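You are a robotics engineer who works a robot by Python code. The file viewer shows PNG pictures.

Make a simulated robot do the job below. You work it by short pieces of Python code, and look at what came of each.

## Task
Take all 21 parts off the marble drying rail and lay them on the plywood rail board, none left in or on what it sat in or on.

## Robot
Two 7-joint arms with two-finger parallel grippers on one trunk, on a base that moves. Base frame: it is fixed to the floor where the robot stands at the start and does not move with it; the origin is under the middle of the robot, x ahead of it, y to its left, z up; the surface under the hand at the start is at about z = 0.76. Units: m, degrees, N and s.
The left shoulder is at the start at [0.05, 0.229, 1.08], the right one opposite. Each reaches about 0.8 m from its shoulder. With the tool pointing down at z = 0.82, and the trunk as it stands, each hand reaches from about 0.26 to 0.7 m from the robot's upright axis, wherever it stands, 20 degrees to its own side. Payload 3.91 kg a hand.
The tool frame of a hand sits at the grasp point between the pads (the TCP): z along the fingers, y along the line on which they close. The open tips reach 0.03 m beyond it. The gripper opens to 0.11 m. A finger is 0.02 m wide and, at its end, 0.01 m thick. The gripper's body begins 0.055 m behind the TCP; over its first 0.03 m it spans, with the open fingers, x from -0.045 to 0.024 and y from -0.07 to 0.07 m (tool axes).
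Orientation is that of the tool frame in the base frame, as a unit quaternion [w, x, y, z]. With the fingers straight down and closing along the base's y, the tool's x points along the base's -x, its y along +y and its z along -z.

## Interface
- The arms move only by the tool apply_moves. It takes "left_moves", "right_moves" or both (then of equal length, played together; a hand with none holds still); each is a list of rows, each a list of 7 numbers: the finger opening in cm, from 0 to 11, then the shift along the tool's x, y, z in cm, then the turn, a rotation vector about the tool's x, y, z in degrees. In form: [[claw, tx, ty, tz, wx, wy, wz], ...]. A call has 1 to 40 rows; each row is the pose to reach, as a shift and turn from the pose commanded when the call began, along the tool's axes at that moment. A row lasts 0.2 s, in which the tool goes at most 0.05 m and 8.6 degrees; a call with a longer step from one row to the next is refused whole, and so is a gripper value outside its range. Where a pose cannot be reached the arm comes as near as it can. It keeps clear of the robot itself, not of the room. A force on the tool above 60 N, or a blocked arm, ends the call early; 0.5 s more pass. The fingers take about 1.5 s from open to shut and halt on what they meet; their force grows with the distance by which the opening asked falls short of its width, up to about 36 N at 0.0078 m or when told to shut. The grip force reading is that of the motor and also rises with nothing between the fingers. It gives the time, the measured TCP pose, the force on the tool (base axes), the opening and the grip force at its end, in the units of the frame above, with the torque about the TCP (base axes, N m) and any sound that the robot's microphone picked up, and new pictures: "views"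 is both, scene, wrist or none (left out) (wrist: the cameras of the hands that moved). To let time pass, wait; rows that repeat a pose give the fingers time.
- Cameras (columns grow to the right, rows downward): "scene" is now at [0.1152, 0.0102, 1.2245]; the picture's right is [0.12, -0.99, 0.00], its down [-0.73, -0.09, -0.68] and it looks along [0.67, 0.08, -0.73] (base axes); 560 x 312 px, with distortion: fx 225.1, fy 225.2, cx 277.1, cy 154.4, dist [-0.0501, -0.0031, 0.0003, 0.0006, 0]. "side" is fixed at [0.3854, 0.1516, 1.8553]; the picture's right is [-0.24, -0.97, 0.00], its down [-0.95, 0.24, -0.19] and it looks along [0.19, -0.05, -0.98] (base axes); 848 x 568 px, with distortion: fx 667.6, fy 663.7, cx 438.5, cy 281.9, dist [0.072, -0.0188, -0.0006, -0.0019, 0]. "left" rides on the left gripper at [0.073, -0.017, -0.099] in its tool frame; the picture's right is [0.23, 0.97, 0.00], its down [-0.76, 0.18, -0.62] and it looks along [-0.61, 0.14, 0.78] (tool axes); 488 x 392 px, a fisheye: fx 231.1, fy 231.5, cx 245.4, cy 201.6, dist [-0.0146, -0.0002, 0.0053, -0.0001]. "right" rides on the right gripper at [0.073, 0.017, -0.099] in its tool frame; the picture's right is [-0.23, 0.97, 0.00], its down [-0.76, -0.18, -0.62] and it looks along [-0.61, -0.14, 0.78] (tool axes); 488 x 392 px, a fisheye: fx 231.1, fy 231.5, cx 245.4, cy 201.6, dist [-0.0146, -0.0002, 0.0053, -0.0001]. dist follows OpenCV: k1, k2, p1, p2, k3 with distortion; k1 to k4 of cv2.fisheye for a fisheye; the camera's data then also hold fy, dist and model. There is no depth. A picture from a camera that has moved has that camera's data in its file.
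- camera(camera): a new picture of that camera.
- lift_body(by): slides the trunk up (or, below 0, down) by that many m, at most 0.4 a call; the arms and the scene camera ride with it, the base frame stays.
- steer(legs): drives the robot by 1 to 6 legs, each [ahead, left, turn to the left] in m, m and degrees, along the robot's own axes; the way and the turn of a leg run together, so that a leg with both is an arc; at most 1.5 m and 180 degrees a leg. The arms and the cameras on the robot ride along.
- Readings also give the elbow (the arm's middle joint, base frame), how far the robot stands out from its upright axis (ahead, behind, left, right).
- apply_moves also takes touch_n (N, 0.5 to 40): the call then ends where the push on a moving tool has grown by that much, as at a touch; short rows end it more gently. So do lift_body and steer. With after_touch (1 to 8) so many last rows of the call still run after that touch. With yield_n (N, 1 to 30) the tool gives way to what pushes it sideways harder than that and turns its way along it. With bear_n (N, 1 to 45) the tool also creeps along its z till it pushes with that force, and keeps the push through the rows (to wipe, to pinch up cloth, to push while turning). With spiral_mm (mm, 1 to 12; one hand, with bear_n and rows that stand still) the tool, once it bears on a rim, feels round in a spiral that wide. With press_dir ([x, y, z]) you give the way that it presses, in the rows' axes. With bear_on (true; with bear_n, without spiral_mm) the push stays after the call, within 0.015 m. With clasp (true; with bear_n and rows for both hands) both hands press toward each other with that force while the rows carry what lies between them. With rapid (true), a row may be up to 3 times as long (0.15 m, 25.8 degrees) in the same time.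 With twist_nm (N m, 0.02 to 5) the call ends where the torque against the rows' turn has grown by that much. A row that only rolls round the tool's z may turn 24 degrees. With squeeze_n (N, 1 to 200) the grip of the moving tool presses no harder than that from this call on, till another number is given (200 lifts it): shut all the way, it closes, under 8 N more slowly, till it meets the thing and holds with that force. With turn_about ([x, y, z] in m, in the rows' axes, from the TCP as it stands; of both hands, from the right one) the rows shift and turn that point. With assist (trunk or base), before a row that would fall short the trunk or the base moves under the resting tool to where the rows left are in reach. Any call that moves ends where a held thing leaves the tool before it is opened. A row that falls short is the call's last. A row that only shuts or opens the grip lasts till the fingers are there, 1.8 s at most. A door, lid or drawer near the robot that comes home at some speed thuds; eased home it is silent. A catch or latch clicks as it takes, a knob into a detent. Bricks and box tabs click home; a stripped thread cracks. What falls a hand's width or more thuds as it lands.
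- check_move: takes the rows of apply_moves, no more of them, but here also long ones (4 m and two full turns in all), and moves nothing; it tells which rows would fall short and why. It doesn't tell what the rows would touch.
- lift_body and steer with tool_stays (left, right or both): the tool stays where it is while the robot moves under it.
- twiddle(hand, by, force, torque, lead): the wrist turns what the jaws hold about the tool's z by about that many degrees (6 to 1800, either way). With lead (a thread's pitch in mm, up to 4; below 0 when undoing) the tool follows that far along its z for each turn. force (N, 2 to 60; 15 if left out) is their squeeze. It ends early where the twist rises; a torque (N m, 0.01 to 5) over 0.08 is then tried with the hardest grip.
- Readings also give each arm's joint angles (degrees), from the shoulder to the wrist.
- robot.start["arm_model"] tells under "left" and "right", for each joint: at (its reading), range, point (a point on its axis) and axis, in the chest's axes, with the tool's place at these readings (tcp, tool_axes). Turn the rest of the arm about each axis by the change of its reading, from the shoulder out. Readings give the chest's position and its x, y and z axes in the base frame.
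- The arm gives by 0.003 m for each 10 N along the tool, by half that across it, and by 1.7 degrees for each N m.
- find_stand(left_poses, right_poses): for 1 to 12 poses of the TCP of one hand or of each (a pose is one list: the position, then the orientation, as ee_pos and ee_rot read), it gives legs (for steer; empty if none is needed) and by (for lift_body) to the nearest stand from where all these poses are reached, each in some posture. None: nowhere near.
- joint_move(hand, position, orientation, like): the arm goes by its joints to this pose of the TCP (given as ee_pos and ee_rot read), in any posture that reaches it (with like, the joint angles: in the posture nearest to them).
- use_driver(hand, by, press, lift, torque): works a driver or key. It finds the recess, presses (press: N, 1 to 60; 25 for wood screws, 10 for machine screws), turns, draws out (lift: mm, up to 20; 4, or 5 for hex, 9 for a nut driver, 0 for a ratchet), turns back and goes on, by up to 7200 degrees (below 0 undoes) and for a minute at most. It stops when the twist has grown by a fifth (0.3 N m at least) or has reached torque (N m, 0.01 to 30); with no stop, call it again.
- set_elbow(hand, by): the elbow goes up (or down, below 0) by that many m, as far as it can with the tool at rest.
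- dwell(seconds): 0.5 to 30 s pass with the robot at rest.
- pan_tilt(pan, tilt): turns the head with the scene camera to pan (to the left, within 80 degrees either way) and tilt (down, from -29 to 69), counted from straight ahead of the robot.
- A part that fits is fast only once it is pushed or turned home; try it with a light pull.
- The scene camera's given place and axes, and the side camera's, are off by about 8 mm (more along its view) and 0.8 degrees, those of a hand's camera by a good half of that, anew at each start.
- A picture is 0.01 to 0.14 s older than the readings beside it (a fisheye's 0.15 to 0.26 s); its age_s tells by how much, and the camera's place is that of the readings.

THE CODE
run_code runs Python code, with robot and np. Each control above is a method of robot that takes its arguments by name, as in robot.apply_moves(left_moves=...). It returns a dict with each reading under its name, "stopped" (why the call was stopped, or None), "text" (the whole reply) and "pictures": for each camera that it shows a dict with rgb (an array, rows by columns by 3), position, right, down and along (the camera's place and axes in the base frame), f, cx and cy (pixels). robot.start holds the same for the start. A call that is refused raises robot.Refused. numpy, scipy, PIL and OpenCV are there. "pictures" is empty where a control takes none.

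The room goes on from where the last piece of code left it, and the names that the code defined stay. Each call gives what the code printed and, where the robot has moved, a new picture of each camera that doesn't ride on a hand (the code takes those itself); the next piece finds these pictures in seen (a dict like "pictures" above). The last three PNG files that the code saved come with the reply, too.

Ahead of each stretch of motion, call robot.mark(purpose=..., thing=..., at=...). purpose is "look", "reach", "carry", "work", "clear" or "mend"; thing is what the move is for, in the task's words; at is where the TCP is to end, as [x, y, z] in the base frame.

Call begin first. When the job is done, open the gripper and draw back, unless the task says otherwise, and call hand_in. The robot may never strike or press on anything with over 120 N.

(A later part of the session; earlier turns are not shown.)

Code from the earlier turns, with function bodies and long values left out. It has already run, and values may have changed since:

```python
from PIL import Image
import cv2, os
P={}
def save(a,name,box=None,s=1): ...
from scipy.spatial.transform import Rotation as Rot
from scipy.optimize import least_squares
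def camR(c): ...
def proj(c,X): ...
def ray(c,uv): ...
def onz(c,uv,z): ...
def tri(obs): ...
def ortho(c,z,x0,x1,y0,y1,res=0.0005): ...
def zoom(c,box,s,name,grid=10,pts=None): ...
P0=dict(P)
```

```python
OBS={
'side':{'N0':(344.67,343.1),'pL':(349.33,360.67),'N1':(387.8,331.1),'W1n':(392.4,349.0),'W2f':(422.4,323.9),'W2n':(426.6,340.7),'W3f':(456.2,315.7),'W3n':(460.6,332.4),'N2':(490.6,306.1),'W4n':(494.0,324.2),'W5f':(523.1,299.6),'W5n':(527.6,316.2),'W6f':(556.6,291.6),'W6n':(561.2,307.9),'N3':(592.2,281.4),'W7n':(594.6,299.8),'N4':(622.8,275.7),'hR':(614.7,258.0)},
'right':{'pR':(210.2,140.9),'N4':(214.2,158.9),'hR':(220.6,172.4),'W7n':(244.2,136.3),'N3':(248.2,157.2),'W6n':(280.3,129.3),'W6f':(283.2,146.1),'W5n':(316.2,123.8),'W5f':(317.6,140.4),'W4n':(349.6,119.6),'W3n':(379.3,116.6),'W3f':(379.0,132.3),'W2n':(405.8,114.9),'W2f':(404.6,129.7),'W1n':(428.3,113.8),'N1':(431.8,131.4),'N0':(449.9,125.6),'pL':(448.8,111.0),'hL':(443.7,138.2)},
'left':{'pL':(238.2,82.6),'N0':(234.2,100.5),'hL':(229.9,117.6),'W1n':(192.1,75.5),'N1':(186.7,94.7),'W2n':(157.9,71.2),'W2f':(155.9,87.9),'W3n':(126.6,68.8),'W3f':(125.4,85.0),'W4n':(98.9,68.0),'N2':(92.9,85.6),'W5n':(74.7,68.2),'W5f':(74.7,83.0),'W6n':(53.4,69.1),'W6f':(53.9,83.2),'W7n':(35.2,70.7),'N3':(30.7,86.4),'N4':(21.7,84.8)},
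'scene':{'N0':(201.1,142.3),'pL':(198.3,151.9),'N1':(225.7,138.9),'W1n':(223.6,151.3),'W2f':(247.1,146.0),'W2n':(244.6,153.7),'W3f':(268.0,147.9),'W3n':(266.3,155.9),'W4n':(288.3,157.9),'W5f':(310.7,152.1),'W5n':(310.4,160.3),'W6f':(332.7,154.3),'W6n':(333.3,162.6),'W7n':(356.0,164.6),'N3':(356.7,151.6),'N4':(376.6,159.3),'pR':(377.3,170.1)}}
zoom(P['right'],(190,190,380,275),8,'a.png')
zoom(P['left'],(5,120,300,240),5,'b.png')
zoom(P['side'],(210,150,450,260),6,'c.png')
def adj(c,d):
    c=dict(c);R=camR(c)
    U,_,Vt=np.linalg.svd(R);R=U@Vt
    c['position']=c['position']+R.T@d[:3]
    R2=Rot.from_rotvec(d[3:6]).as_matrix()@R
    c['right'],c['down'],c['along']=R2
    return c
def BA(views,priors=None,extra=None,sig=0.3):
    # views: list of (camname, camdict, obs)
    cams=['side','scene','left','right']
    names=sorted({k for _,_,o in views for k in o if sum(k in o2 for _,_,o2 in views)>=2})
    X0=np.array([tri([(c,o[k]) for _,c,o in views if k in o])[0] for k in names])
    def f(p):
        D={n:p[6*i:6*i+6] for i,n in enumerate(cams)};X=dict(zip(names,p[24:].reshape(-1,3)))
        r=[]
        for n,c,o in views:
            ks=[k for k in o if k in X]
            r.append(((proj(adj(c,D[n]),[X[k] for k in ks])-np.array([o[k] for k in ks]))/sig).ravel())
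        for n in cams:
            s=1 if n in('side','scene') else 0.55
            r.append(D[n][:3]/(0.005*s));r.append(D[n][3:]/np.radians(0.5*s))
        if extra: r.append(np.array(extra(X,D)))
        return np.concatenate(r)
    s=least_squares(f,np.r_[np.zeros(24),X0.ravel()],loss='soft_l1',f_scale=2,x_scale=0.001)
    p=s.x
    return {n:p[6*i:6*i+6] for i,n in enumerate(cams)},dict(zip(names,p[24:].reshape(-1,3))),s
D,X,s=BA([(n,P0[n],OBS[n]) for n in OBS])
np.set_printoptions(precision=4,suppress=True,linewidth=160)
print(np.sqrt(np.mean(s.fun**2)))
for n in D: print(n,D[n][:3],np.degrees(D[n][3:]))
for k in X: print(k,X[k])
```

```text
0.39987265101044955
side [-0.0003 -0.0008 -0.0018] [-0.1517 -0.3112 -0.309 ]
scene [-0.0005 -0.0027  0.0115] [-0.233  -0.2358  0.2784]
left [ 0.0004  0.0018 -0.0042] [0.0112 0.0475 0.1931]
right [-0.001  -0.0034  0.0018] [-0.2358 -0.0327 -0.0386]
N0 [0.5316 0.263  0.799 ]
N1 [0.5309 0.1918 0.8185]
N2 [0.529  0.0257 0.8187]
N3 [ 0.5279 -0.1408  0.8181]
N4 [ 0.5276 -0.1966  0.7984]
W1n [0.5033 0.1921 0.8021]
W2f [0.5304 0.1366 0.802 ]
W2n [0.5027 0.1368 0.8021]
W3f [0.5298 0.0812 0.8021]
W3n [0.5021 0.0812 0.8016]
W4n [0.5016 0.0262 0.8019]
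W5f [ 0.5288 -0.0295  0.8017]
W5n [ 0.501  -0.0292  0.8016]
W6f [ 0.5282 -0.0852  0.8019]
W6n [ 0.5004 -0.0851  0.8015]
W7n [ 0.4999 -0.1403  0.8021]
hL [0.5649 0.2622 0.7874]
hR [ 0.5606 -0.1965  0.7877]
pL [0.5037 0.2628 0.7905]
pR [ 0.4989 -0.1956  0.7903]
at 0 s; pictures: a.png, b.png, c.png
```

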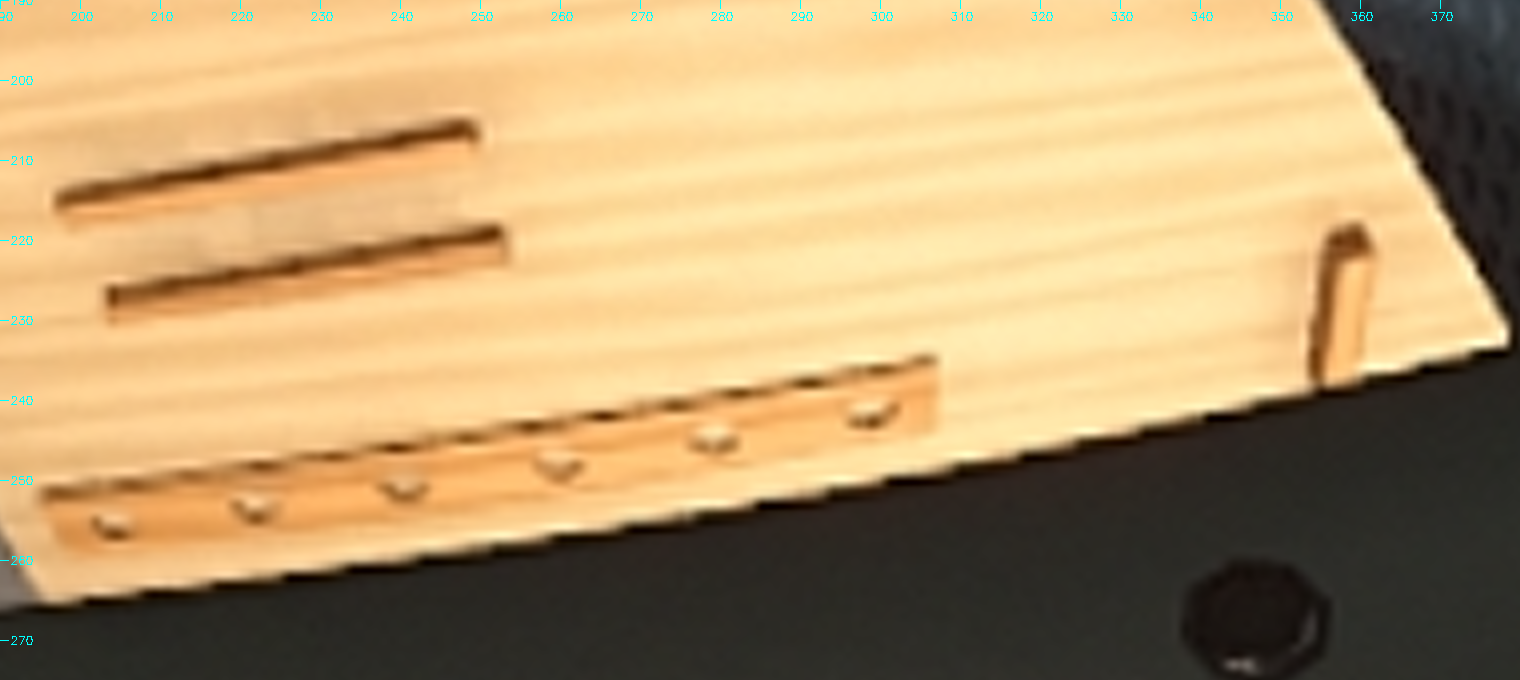

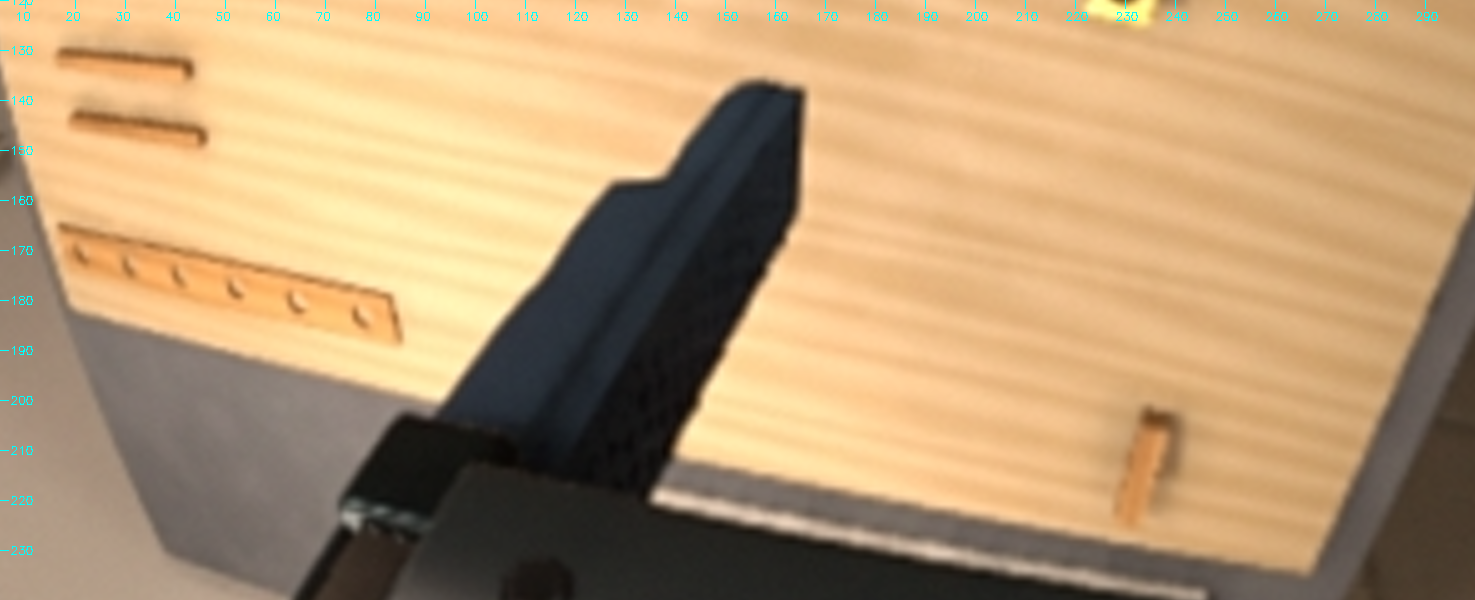

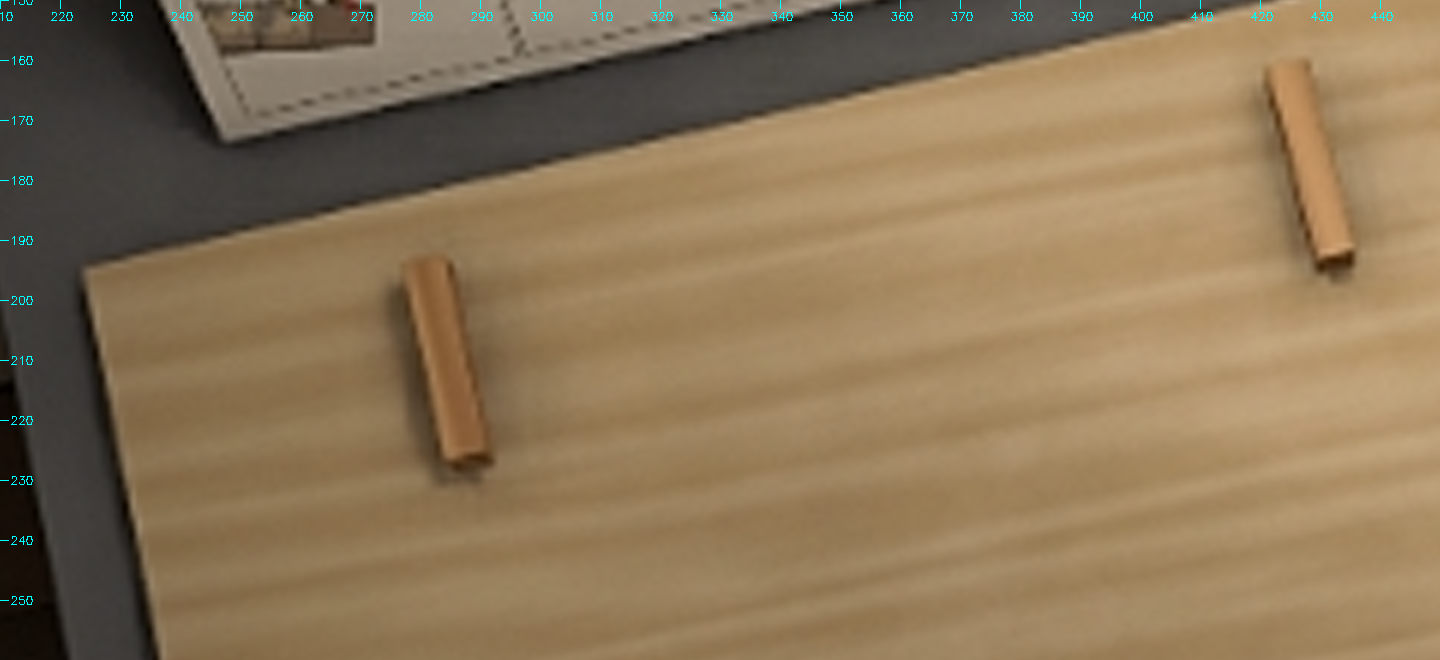

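```python
OBS['side'].update({'M1':(509.2,156.5),'M2':(534.5,150.3),'M3':(560.3,144.3),'M4':(586.0,138.3),'M5':(611.5,132.2),'M6':(637.2,126.2),'cFL':(224.0,194.8),'rLn':(287.8,226.3),'rLf':(281.2,193.3),'rMn':(432.3,192.3),'rMf':(424.5,160.3),'sFl':(573.5,191.3),'sFr':(635.5,176.8),'sNl':(579.5,211),'sNr':(641.8,196.3)})
OBS['right'].update({'M1':(299.0,241.4),'M2':(279.3,244.6),'M3':(259.9,247.8),'M4':(240.5,250.6),'M5':(222.0,253.1),'M6':(204.1,255.4),'rMn':(359.4,221.9),'sNl':(249.8,207.5),'sNr':(197.5,217.3),'sFl':(253.4,221.3),'sFr':(203.6,229.3)})
OBS['left'].update({'M1':(77.4,183.2),'M2':(64.4,180.2),'M3':(52,177.4),'M4':(41,175),'M5':(30.8,172.8),'M6':(21.4,170.6),'cFL':(267,234.6),'rLn':(236.4,204.6),'rLf':(230.6,225)})
OBS['scene'].update({'M1':(325.7,105.3),'M3':(352.8,108),'M4':(366.3,109.2),'M5':(379.8,110.3),'M6':(393.3,111.5),'rMn':(282.5,105.3),'rMf':(283.8,96.7),'rLn':(211.2,99.7),'rLf':(215.8,91.7)})
def lev(X,D):
    r=[]
    for g in (['M1','M2','M3','M4','M5','M6'],['W1n','W2n','W3n','W4n','W5n','W6n','W7n','W2f','W3f','W5f','W6f'],['N1','N2','N3'],['N0','N4'],['rLn','rLf','rMn','rMf']):
        z=np.array([X[k][2] for k in g if k in X]);r+=list((z-z.mean())/0.0002)
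    return r
VIEWS=[(n,P0[n],OBS[n]) for n in OBS]
D,X,s=BA(VIEWS,extra=lev)
print(np.sqrt(np.mean(s.fun**2)))
for n in D: print(n,D[n][:3],np.degrees(D[n][3:]))
for k in X: print(k,X[k])
def topview(c,z,x0,x1,y0,y1,res,name,step=0.05):
    im=ortho(c,z,x0,x1,y0,y1,res).copy()
    for x in np.arange(np.ceil(x0/step)*step,x1,step):
        v=int(round((x1-x)/res));cv2.line(im,(0,v),(10,v),(0,255,255),1);cv2.putText(im,'%.3f'%x,(12,v+4),0,0.4,(0,255,255),1)
    for y in np.arange(np.ceil(y0/step)*step,y1,step):
        u=int(round((y1-y)/res));cv2.line(im,(u,0),(u,10),(0,255,255),1);cv2.putText(im,'%.3f'%y,(u-18,22),0,0.4,(0,255,255),1)
    if name: Image.fromarray(im).save(name)
    return im
topview(adj(P0['side'],D['side']),0.772,0.40,0.92,-0.40,0.46,0.0006,'a.png')
topview(adj(P0['side'],D['side']),0.802,0.46,0.60,-0.24,0.31,0.00035,'b.png',0.02)
```

```text
0.5301153914947111
side [ 0.0005 -0.0038 -0.0016] [ 0.0431 -0.274  -0.4089]
scene [-0.0024 -0.001   0.011 ] [-0.4139 -0.383   0.2982]
left [ 0.001  -0.     -0.0067] [0.3963 0.0798 0.1763]
right [-0.0008 -0.0012  0.0025] [-0.7153 -0.0589 -0.0642]
M1 [ 0.7764 -0.0781  0.7792]
M2 [ 0.776  -0.1231  0.7791]
M3 [ 0.7754 -0.1687  0.7791]
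M4 [ 0.7749 -0.2141  0.7791]
M5 [ 0.7745 -0.2592  0.7791]
M6 [ 0.774  -0.3046  0.7791]
N0 [0.5312 0.2632 0.7997]
N1 [0.5303 0.1919 0.8193]
N2 [0.5282 0.0259 0.8193]
N3 [ 0.5267 -0.1401  0.8193]
N4 [ 0.5263 -0.1957  0.7997]
W1n [0.5028 0.1924 0.8028]
W2f [0.5297 0.1368 0.8027]
W2n [0.502  0.1371 0.8028]
W3f [0.5291 0.0814 0.8028]
W3n [0.5013 0.0815 0.8027]
W4n [0.5008 0.0265 0.8027]
W5f [ 0.5279 -0.0292  0.8027]
W5n [ 0.5    -0.0288  0.8027]
W6f [ 0.5272 -0.0848  0.8028]
W6n [ 0.4993 -0.0846  0.8027]
W7n [ 0.499  -0.1398  0.8028]
cFL [0.8304 0.4046 0.7735]
hL [0.5646 0.2625 0.7878]
hR [ 0.5592 -0.1957  0.7884]
pL [0.5032 0.263  0.7912]
pR [ 0.4975 -0.1946  0.7919]
rLf [0.8051 0.3104 0.786 ]
rLn [0.7462 0.3114 0.786 ]
rMf [0.8029 0.0643 0.786 ]
rMn [0.7452 0.0651 0.786 ]
sFl [ 0.6883 -0.1656  0.7817]
sFr [ 0.6863 -0.273   0.783 ]
sNl [ 0.6529 -0.1656  0.7799]
sNr [ 0.6505 -0.2727  0.7839]
at 0 s; pictures: a.png, b.png
```

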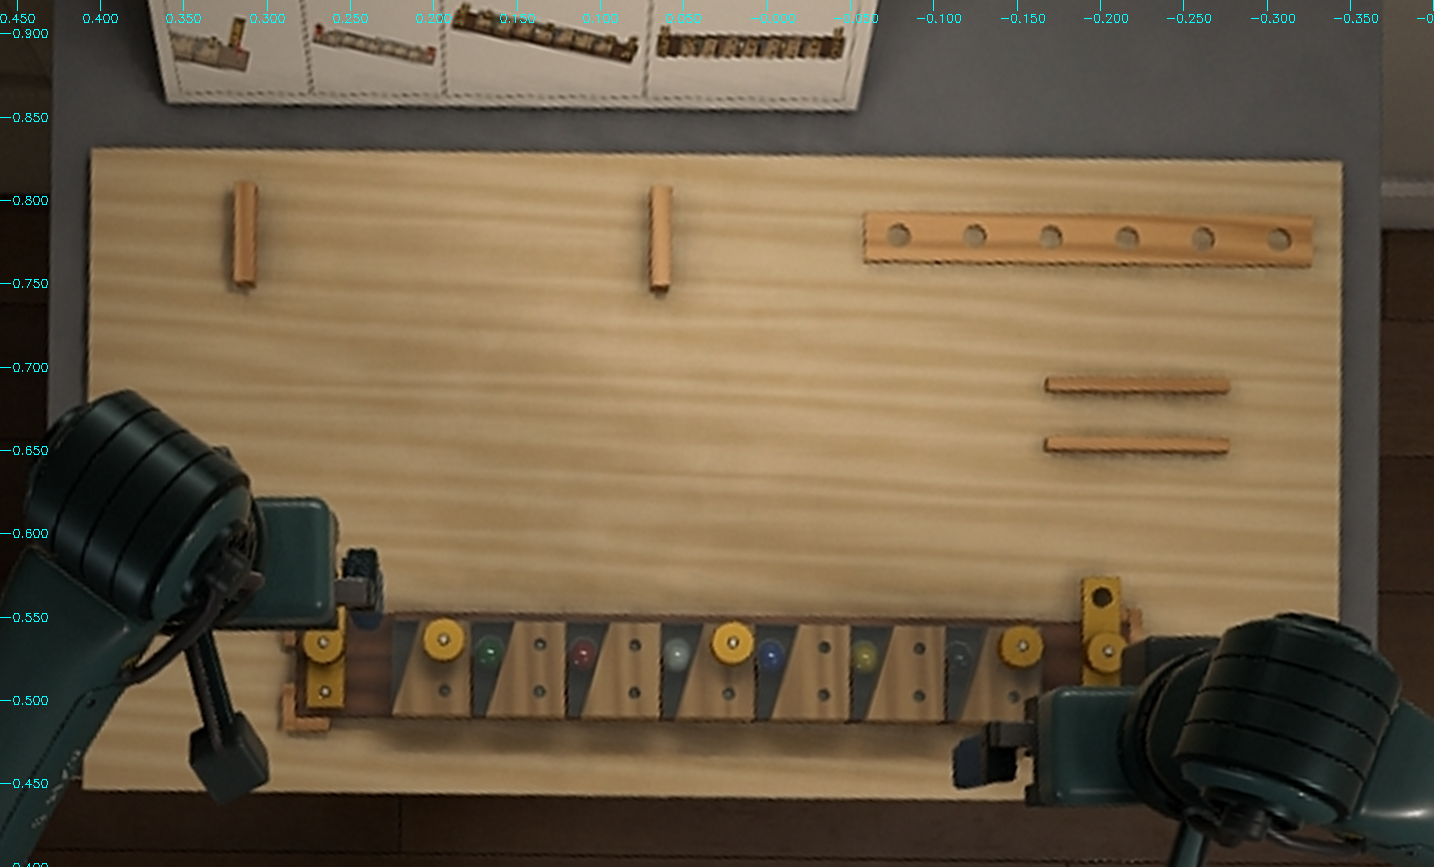

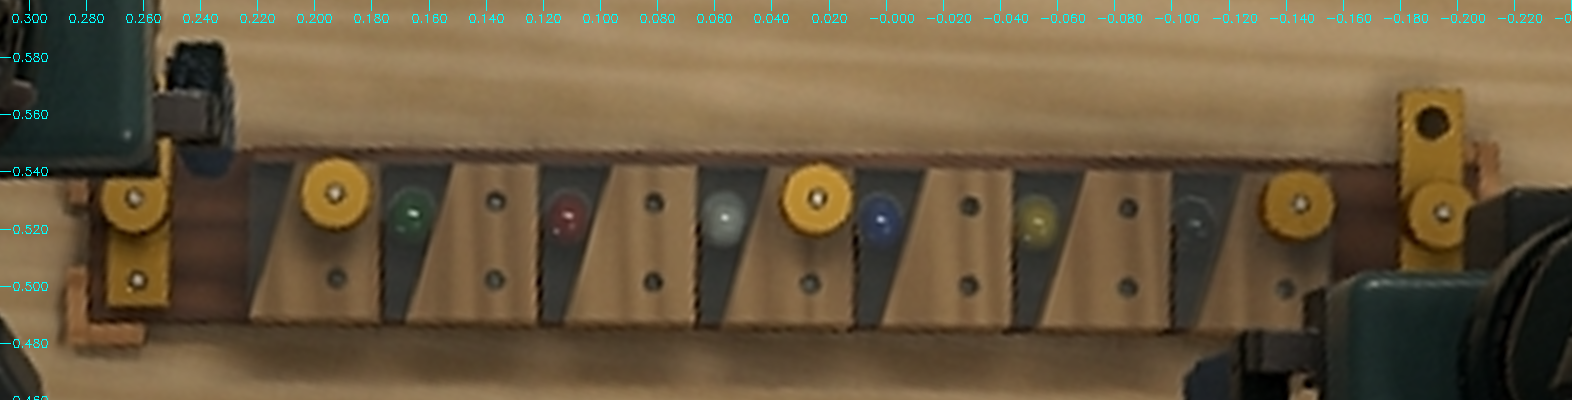

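```python
def bright(a,g=0.5): return (255*(a/255.)**g).astype(np.uint8)
zoom(bright(P0['side']['rgb']),(250,330,800,568),2.8,'a.png',grid=50)
zoom(bright(P0['scene']['rgb'],0.6),(100,150,500,312),3.8,'b.png',grid=20)
zoom(P0['side'],(180,0,490,175),5,'c.png',grid=0)
def qdown(yaw,pitch=0):
    R=Rot.from_euler('z',yaw,degrees=True)*Rot.from_euler('y',-pitch,degrees=True)*Rot.from_quat([0,1,0,0])
    return R
def wq(R):
    q=R.as_quat();return [float(q[3]),float(q[0]),float(q[1]),float(q[2])]
def Rq(q): return Rot.from_quat([q[1],q[2],q[3],q[0]])
for pit in (0,10,20,30):
    r=robot.find_stand(right_poses=[[0.775,-0.078,0.81]+wq(qdown(0,pit)),[0.775,-0.305,0.81]+wq(qdown(0,pit)),[0.52,0.16,0.82]+wq(qdown(0,0))])
    print(pit,r['text'])
sd=adj(P0['side'],D['side'])
for z in (0.1,0.3,0.5): print(z,onz(sd,[(600,464),(465,498)],z))
```

```text
0 legs: [[0.225, 0.0, 0.0], [0.0, 0.0, 15.0]]
by: 0.0
10 legs: [[0.225, 0.0, 0.0]]
by: 0.0
20 legs: [[0.225, 0.0, 0.0]]
by: 0.0
30 legs: [[0.225, 0.0, 0.0]]
by: 0.0
0.1 [[ 0.1644 -0.2199  0.1   ]
 [ 0.1694  0.132   0.1   ]]
0.3 [[ 0.19   -0.1778  0.3   ]
 [ 0.1943  0.1341  0.3   ]]
0.5 [[ 0.2155 -0.1357  0.5   ]
 [ 0.2193  0.1362  0.5   ]]
at 0 s; pictures: scene, side, a.png, b.png, c.png
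```

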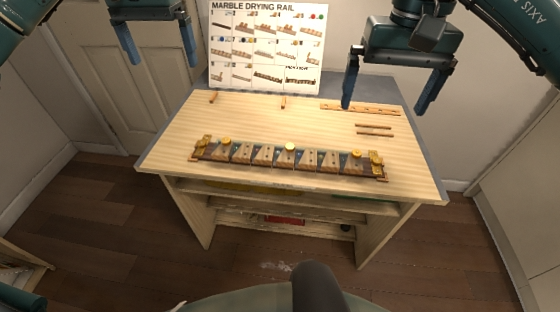

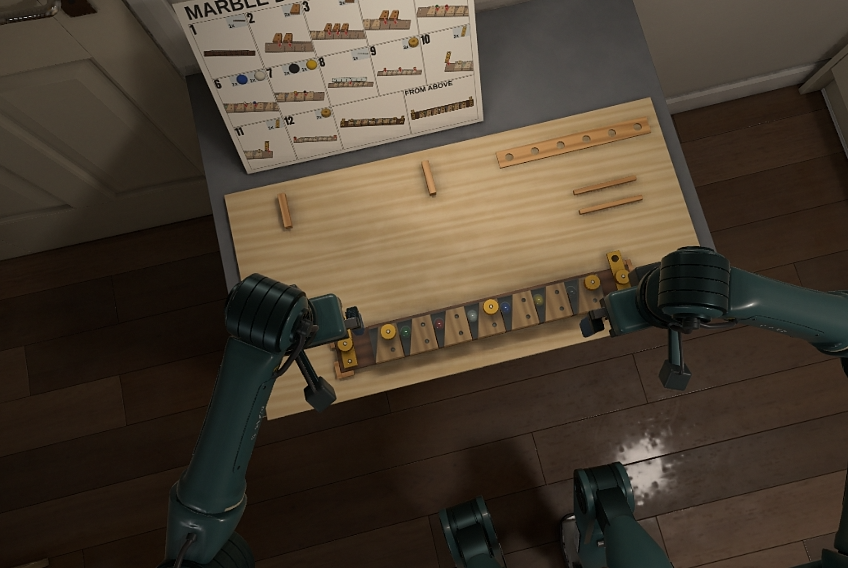

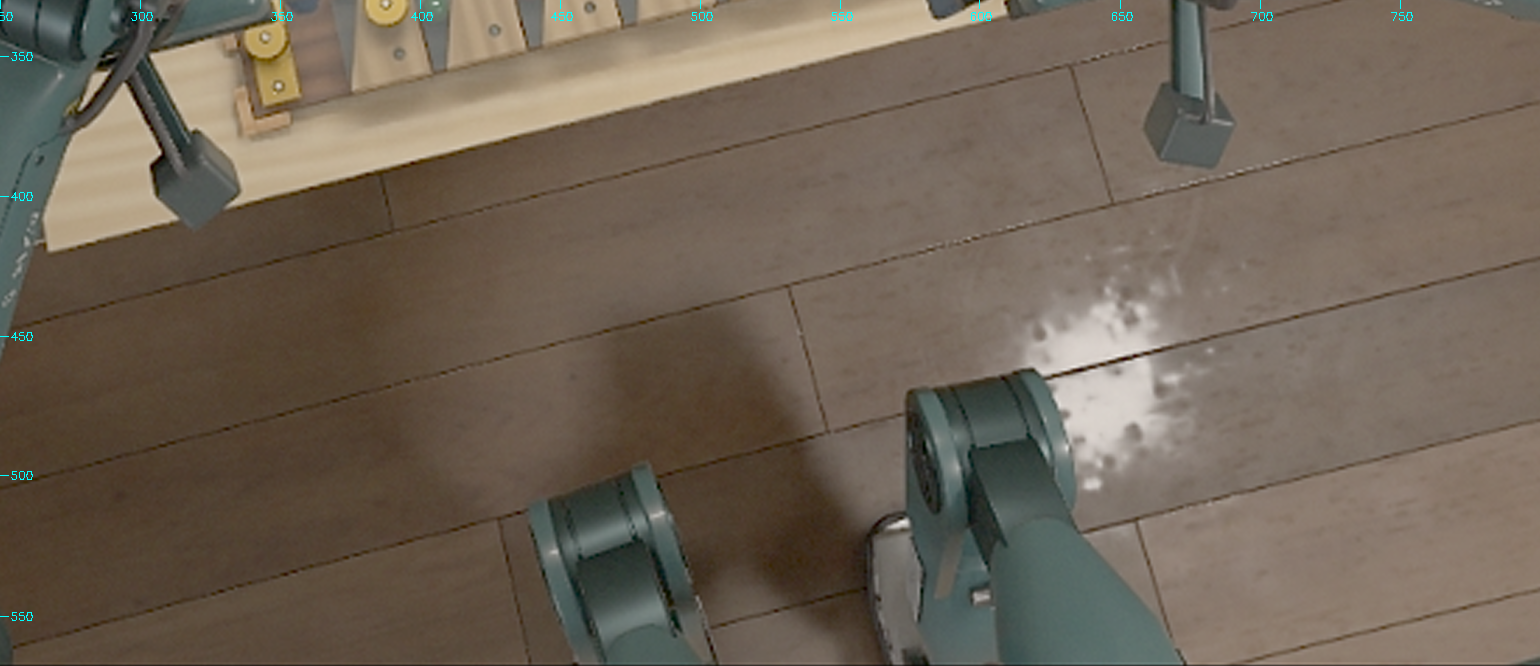

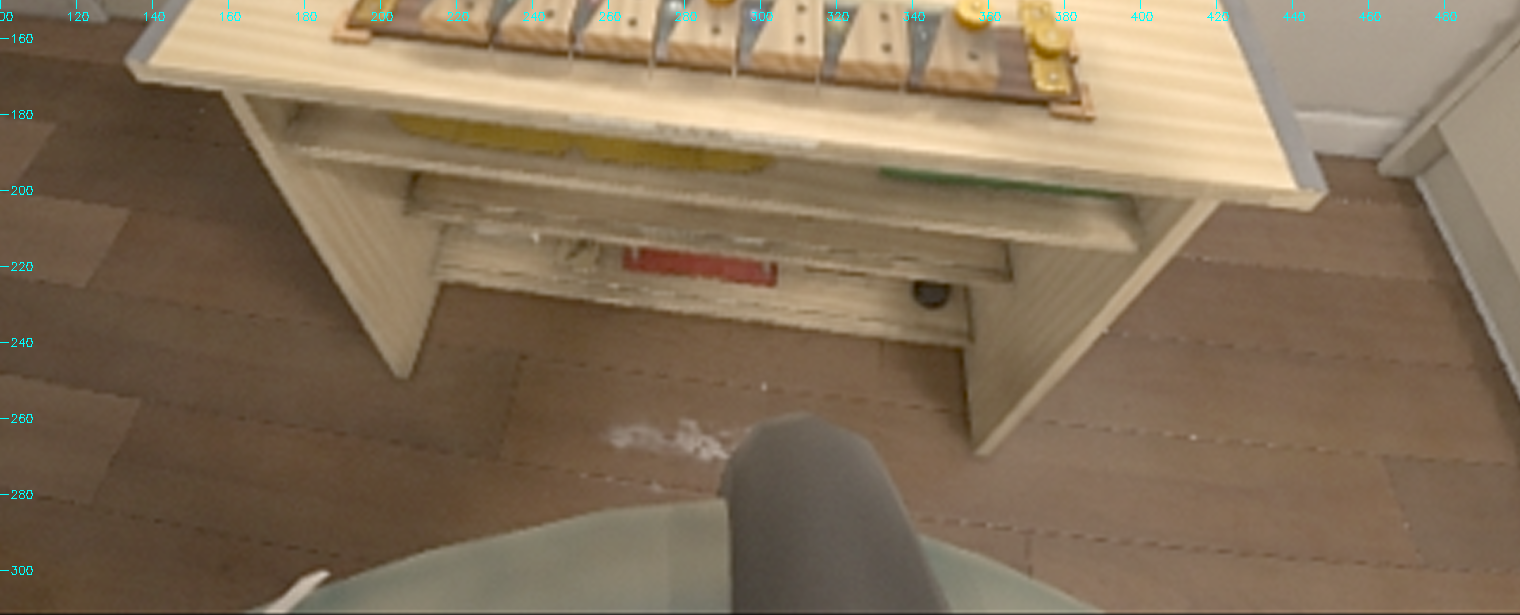

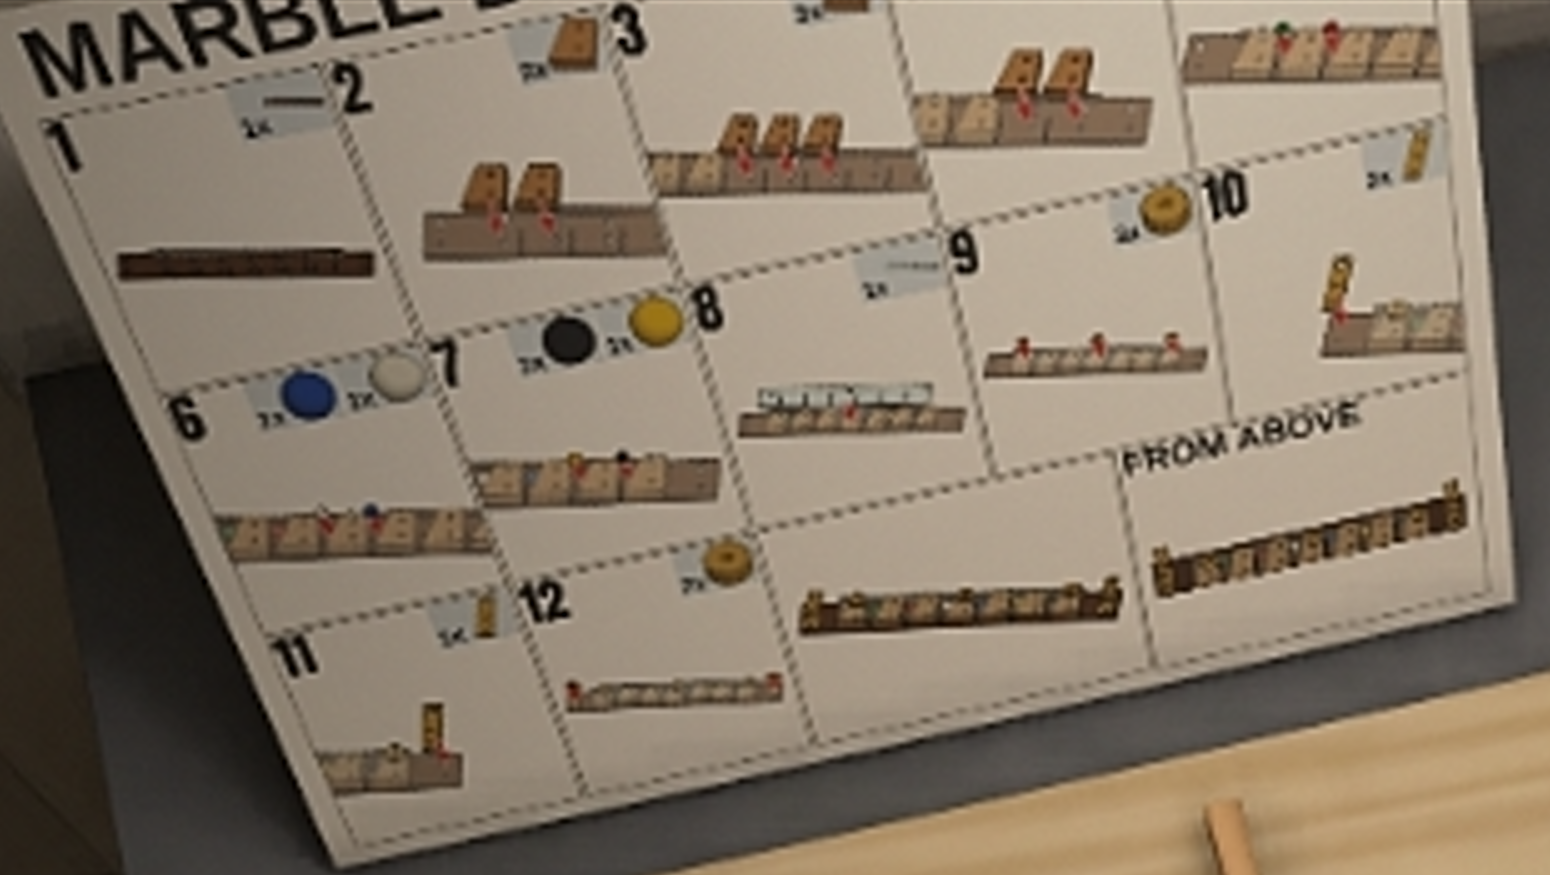

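```python
r=robot.camera(camera='left');print(r['text']);print(r.keys())
robot.mark(purpose='reach',thing='marble drying rail',at=[0.69,0.277,1.052])
r=robot.steer(legs=[[0.17,0,0]])
print(r['text'])
LAST=r
P1={c:robot.camera(camera=c)['pictures'][c] for c in ['scene','side','left','right']}
for c in P1: print(c,P1[c]['position'],P1[c]['along'])
save(np.hstack([P1['left']['rgb'],P1['right']['rgb']]),'c.png',None,1.6)
```

```text
taken
dict_keys(['stopped', 'text', 'taken', 'pictures'])
t: 1.7
left_ee_pos: [0.6904, 0.2786, 1.0524]
left_ee_rot: [-0.001, -0.001, 1.0, 0.0]
left_contact_force: [0.5, -0.9, 0.8]
left_moment: [0.02, -0.01, 0.02]
left_gripper_width: 0.11
left_grip_force: 0.0
left_joint angles: [96.5, 42.1, -69.6, 77.8, -90.4, 115.2, -143.5]
left_elbow: [0.4609, 0.4248, 1.1126]
right_ee_pos: [0.6182, -0.124, 1.0314]
right_ee_rot: [0.0, 0.0, 1.0, 0.0]
right_contact_force: [0.2, -0.2, 1.5]
right_moment: [0.02, -0.03, -0.03]
right_gripper_width: 0.1099
right_grip_force: 0.1
right_joint angles: [90.8, 30.1, -64.9, 96.9, -86.0, 115.2, -112.1]
right_elbow: [0.497, -0.368, 1.0925]
trunk travel left (down, up): [-0.3, 0.203]
robot x, y, heading: [0.1714, 0.0006, 0.1]
stands out: [0.569, 0.295, 0.493, 0.439]
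chest position: [0.1698, -0.0008, 1.0804]
chest axes: [[1.0, 0.0013, -0.0002], [-0.0013, 1.0, 0.0], [0.0002, 0.0, 1.0]]
head pan, tilt: [6.7, 47.3]
scene [0.2853 0.0104 1.2244] [ 0.6736  0.0805 -0.7347]
side [0.3854 0.1516 1.8553] [ 0.1889 -0.0472 -0.9809]
left [0.6168 0.2605 1.1503] [ 0.6061  0.1424 -0.7825]
right [ 0.5437 -0.1072  1.1302] [ 0.6077 -0.1409 -0.7816]
at 2 s; pictures: scene, side, c.png
```

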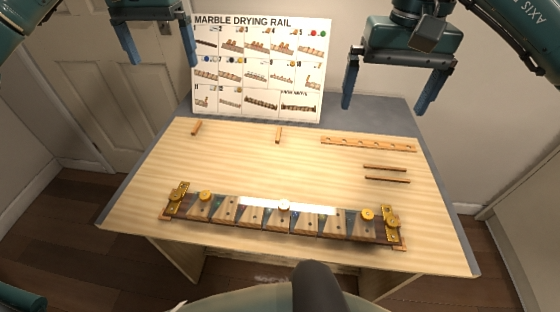

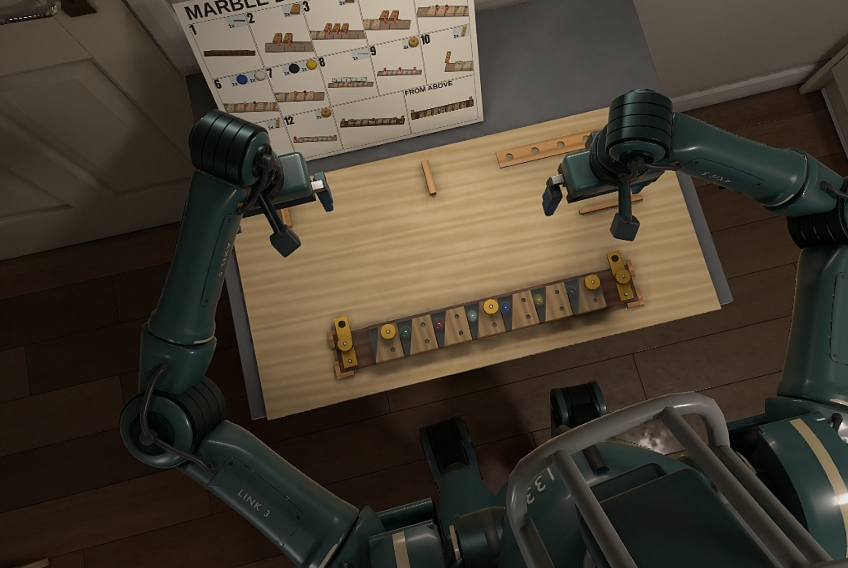

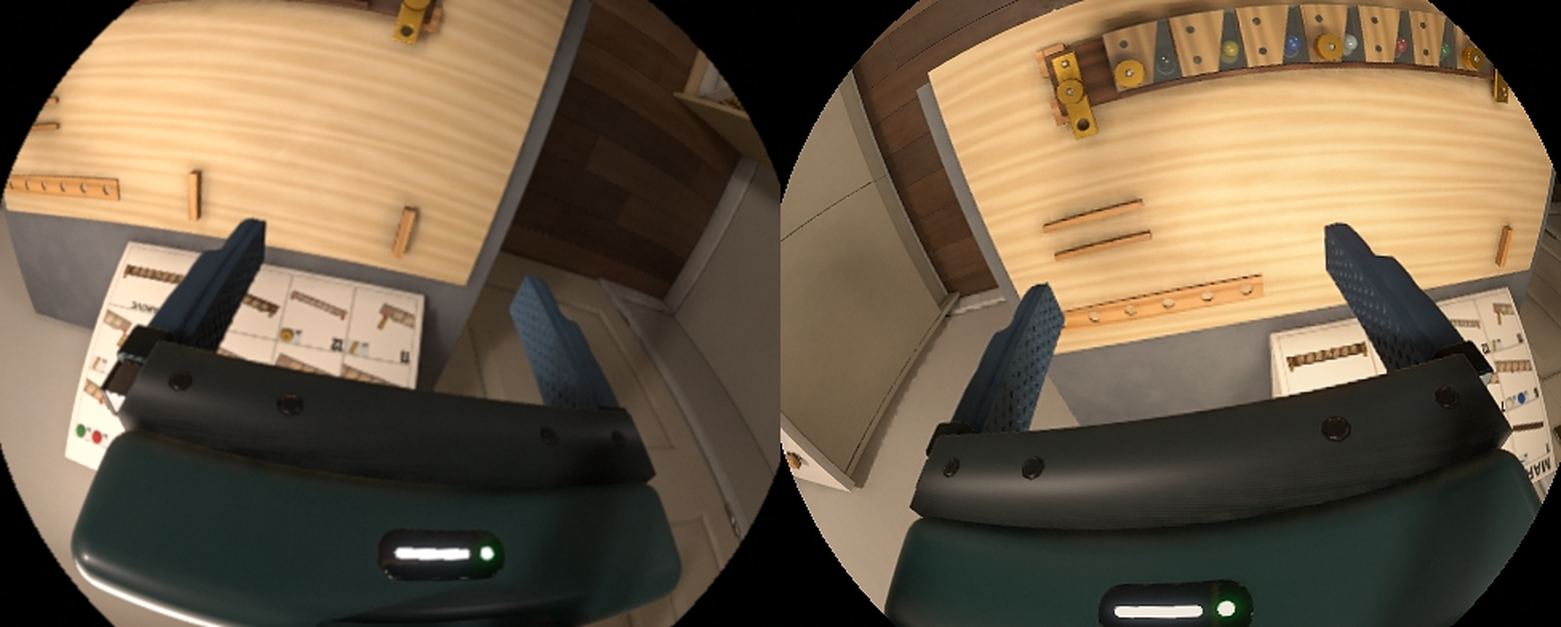

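```python
def toolcam(h):
    c=dict(P0[h]); s=-1 if h=='left' else 1
    # nominal camera in tool axes (from the given pose at the start)
    R=Rot.from_quat([0,1,0,0]).as_matrix()
    c['position']=np.array([0.0735,s*0.0172,-0.099])
    a=np.radians(13.15)
    right=np.array([-s*np.sin(a),np.cos(a),0]); out=np.array([np.cos(a),s*np.sin(a),0])
    b=np.radians(38.52)
    along=-out*np.sin(b)+np.array([0,0,1.])*np.cos(b)
    c['right'],c['along'],c['down']=right,along,np.cross(along,right)
    return c
ims=[]
for h in('left','right'):
    c=adj(toolcam(h),D[h]);print(camR(toolcam(h)))
    for sy in(-1,1):
        pts=proj(c,[[sx*0.01,sy*y,z] for sx in(-1,1) for y,z in((0.055,0.03),(0.065,0.03),(0.055,0.0))])
        u,v=pts.mean(0).astype(int)
        ims.append(zoom(bright(P0[h]['rgb'],0.6),(u-30,v-35,u+30,v+45),9,None,pts=pts))
Image.fromarray(np.hstack(ims[:2])).save('a.png');Image.fromarray(np.hstack(ims[2:])).save('b.png')
c=adj(P1['right'],D['right'])
zoom(c,(150,0,470,100),5,'c.png',pts=proj(c,list(X.values())))
```

```text
[[ 0.2275  0.9738  0.    ]
 [-0.7619  0.178  -0.6228]
 [-0.6065  0.1417  0.7824]]
[[-0.2275  0.9738  0.    ]
 [-0.7619 -0.178  -0.6228]
 [-0.6065 -0.1417  0.7824]]
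at 2 s; pictures: a.png, b.png, c.png
```

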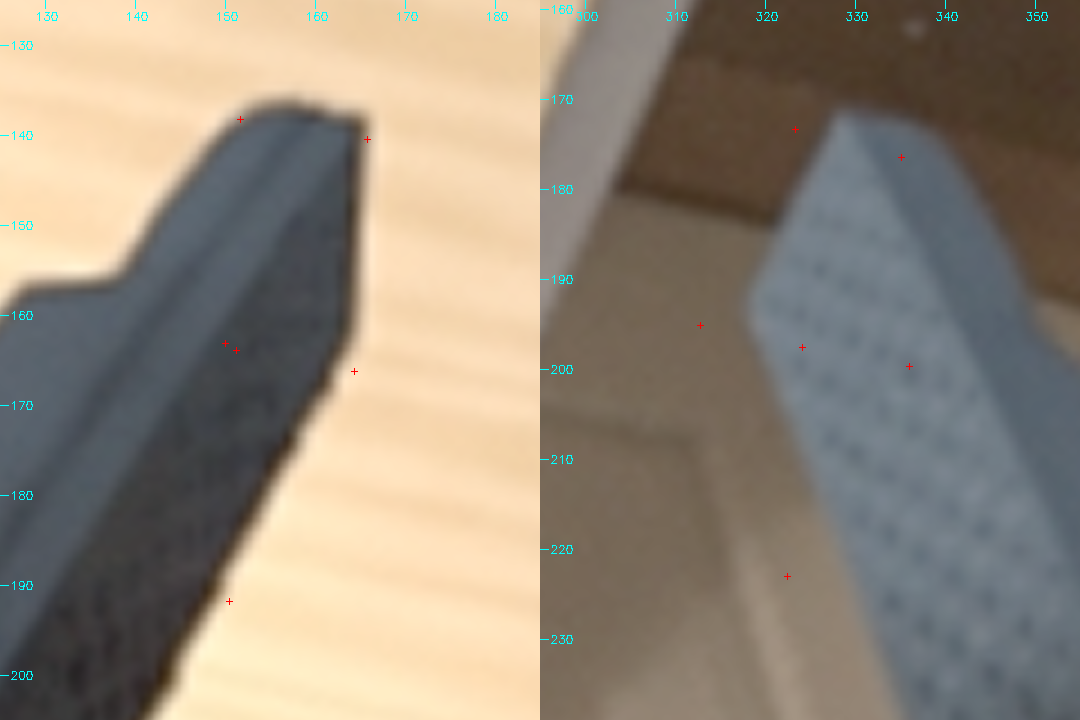

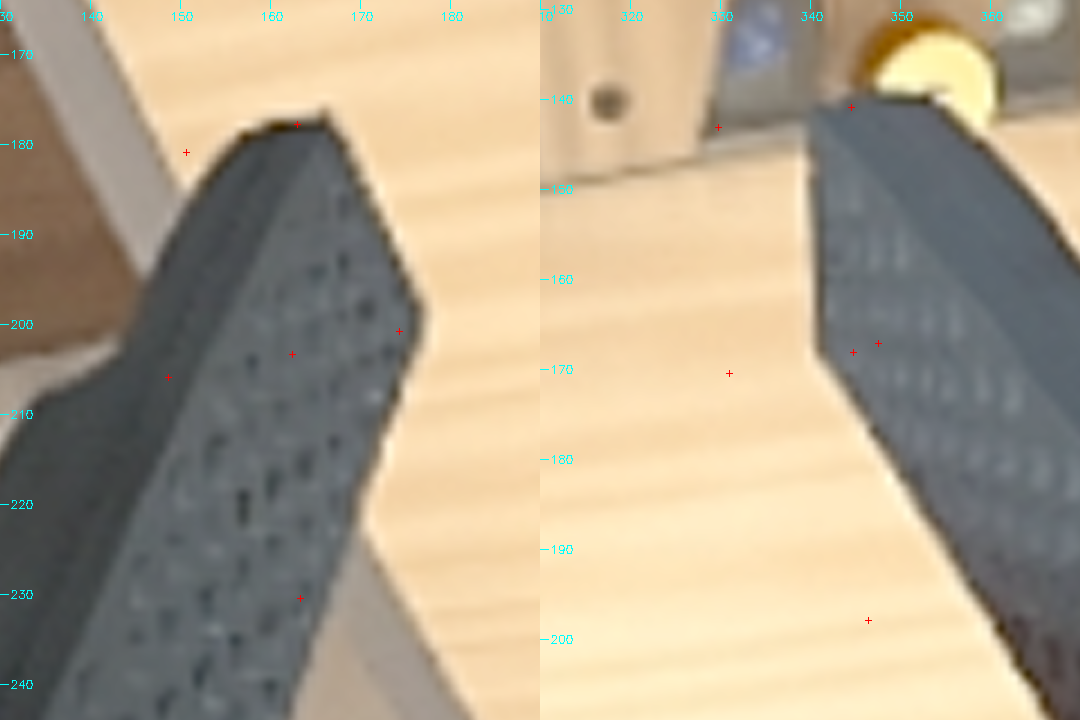

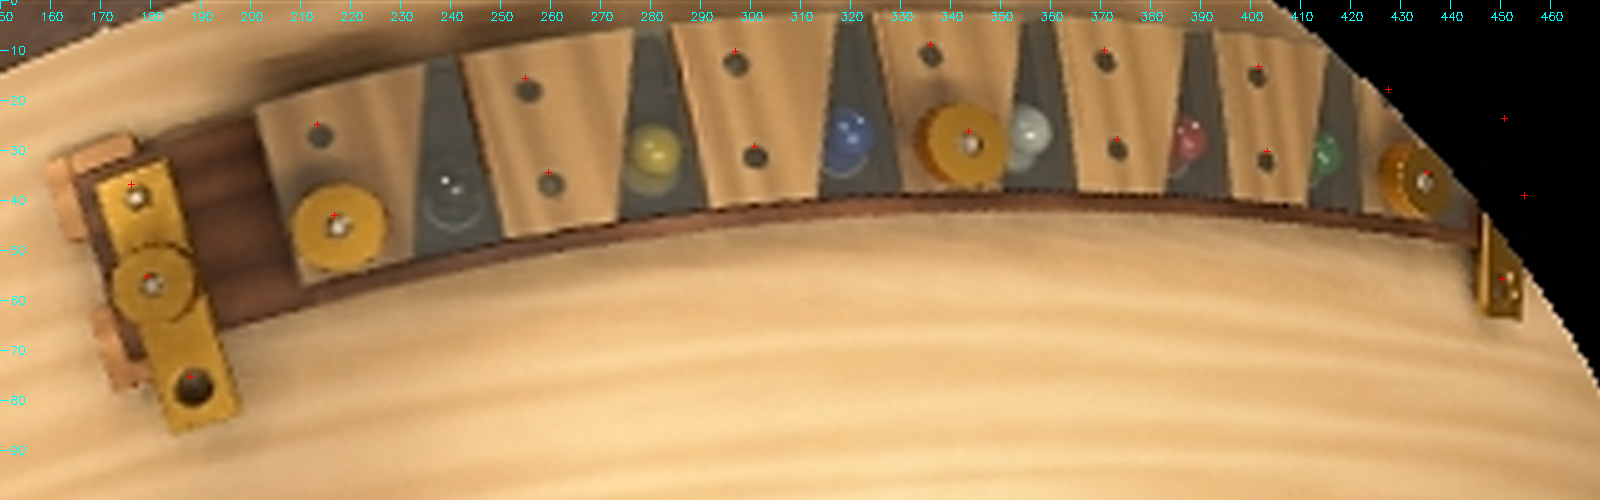

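```python
TIP={'left':{(1,-1):(165.7,138.0),(-1,-1):(164.4,162.5),(1,1):(328.3,170.8),(-1,1):(318.0,192.0)},
     'right':{(1,-1):(166.0,176.2),(-1,-1):(177.2,198.5),(1,1):(339.7,140.7),(-1,1):(340.8,168.0)}}
def handcam(h,pos,R,pic):
    t=toolcam(h);c=dict(pic);M=R.as_matrix()
    c['position']=np.array(pos)+M@t['position']
    for k in('right','down','along'): c[k]=M@t[k]
    return c
CAMS=['side','scene','left','right']
def BA2(views,X0,sig=0.35,verbose=True,D0=None):
    names=sorted({k for _,_,o in views for k in o if sum(k in o2 for _,_,o2 in views)>=2})
    Xi=np.array([X0[k] if k in X0 else tri([(c,o[k]) for _,c,o in views if k in o])[0] for k in names])
    nv=len(views);TC={h:toolcam(h) for h in TIP}
    def un(p): return {n:p[6*i:6*i+6] for i,n in enumerate(CAMS)},p[24:27],p[27:27+6*nv].reshape(-1,6),dict(zip(names,p[27+6*nv:].reshape(-1,3)))
    def f(p):
        D,g,E,X=un(p);r=[]
        for (n,c,o),e in zip(views,E):
            ks=[k for k in o if k in X]
            r.append(((proj(adj(c,D[n]+e),[X[k] for k in ks])-np.array([o[k] for k in ks]))/sig).ravel())
            s=0.01 if n=='side' else 1
            r.append(e[:3]/(0.0006*s));r.append(e[3:]/np.radians(0.08*s))
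        for n in CAMS:
            s=1 if n in('side','scene') else 0.55
            r.append(D[n][:3]/(0.006*s));r.append(D[n][3:]/np.radians(0.6*s))
        for h in TIP:
            pts=[[sx*(0.01+g[0]),sy*(0.055+g[1]),0.03+g[2]] for sx,sy in TIP[h]]
            r.append(((proj(adj(TC[h],D[h]),pts)-np.array(list(TIP[h].values())))/0.6).ravel())
        r.append(g/np.array([0.001,0.0007,0.0007]))
        r.append(np.array(lev(X,D)))
        return np.concatenate(r)
    p0=np.r_[np.concatenate([D0[n] for n in CAMS]) if D0 else np.zeros(24),np.zeros(3+6*nv),Xi.ravel()]
    s=least_squares(f,p0,loss='soft_l1',f_scale=2,x_scale=0.001,max_nfev=30)
    D,g,E,X=un(s.x)
    if verbose:
        print('rms',np.sqrt(np.mean(s.fun**2)),'tip',g)
        for n in D: print(n,D[n][:3],np.degrees(D[n][3:]))
    return D,X,E
o={'pR':(177.4,39.4),'N4':(180.6,57.2),'hR':(188.8,77.4),'W7n':(214,27),'N3':(217.8,45.6),'W6n':(255.8,18),'W6f':(260.2,36.8),'W5n':(297.2,12.8),'W5f':(301,31.4),'W4n':(336.2,11.2),'N2':(344.2,28.8),'W3n':(371.2,12.2),'W3f':(373.6,29.8),'W2n':(401.4,15.4),'W2f':(403.2,32.2),'N1':(435,36.4)}
OBS['side'].update({'hL':(341.5,324.2),'pR':(625.8,294.3)})
VIEWS=[(n,P0[n],OBS[n]) for n in OBS]+[('right',P1['right'],o)]
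del OBS['side']['hL'],OBS['side']['pR']
D,X,E=BA2(VIEWS,X,D0=D)
for k in X: print(k,X[k])
print(E)
c=adj(P1['scene'],D['scene'])
zoom(c,(150,170,420,260),5.8,'a.png',pts=proj(c,list(X.values())))
c=adj(P1['side'],D['side'])
im1=zoom(c,(320,305,400,390),9,None,pts=proj(c,list(X.values())));im2=zoom(c,(580,240,660,325),9,None,pts=proj(c,list(X.values())))
Image.fromarray(np.hstack([im1,im2])).save('b.png')
```

```text
rms 0.46191316547529115 tip [-0.0006  0.0004 -0.0001]
side [ 0.0021 -0.0069 -0.0062] [-0.0496 -0.2449 -0.483 ]
scene [0.0007 0.0008 0.0127] [-0.3614 -0.432   0.2246]
left [-0.0012  0.0014 -0.0021] [0.3936 0.0431 0.0247]
right [-0.0049 -0.0001  0.0076] [-0.8127  0.0451 -0.0695]
M1 [ 0.785  -0.0834  0.7701]
M2 [ 0.7845 -0.129   0.7701]
M3 [ 0.7838 -0.1753  0.7701]
M4 [ 0.7832 -0.2213  0.7701]
M5 [ 0.7828 -0.2671  0.7701]
M6 [ 0.7822 -0.313   0.7701]
N0 [0.5367 0.2627 0.7914]
N1 [0.5356 0.1904 0.8114]
N2 [0.5334 0.0226 0.8115]
N3 [ 0.5317 -0.1457  0.8114]
N4 [ 0.5311 -0.2021  0.7914]
W1n [0.5078 0.191  0.7947]
W2f [0.5349 0.1346 0.7947]
W2n [0.5069 0.1349 0.7947]
W3f [0.5342 0.0785 0.7947]
W3n [0.5062 0.0788 0.7947]
W4n [0.5056 0.0229 0.7947]
W5f [ 0.5328 -0.0335  0.7947]
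W5n [ 0.5048 -0.0331  0.7946]
W6f [ 0.5321 -0.0897  0.7947]
W6n [ 0.504  -0.0894  0.7947]
W7n [ 0.5034 -0.1454  0.7947]
cFL [0.8398 0.4056 0.7658]
hL [0.5706 0.2621 0.7793]
hR [ 0.5646 -0.2023  0.7796]
pL [0.5083 0.2626 0.7829]
pR [ 0.5026 -0.2012  0.7823]
rLf [0.8145 0.3103 0.7774]
rLn [0.7548 0.3114 0.7774]
rMf [0.8119 0.0609 0.7774]
rMn [0.7533 0.0618 0.7774]
sFl [ 0.6955 -0.1719  0.7729]
sFr [ 0.6932 -0.2808  0.7743]
sNl [ 0.6596 -0.1719  0.7711]
sNr [ 0.6569 -0.2804  0.7753]
[[ 0.     -0.     -0.     -0.     -0.     -0.    ]
 [ 0.0001  0.0002  0.0004  0.0002 -0.0001 -0.0005]
 [ 0.0002 -0.0001  0.0001  0.0002 -0.0003  0.0006]
 [ 0.      0.      0.0001 -0.0001 -0.0001  0.0001]
 [-0.0003 -0.0001 -0.0005 -0.0008  0.0002 -0.    ]]
at 2 s; pictures: a.png, b.png
```

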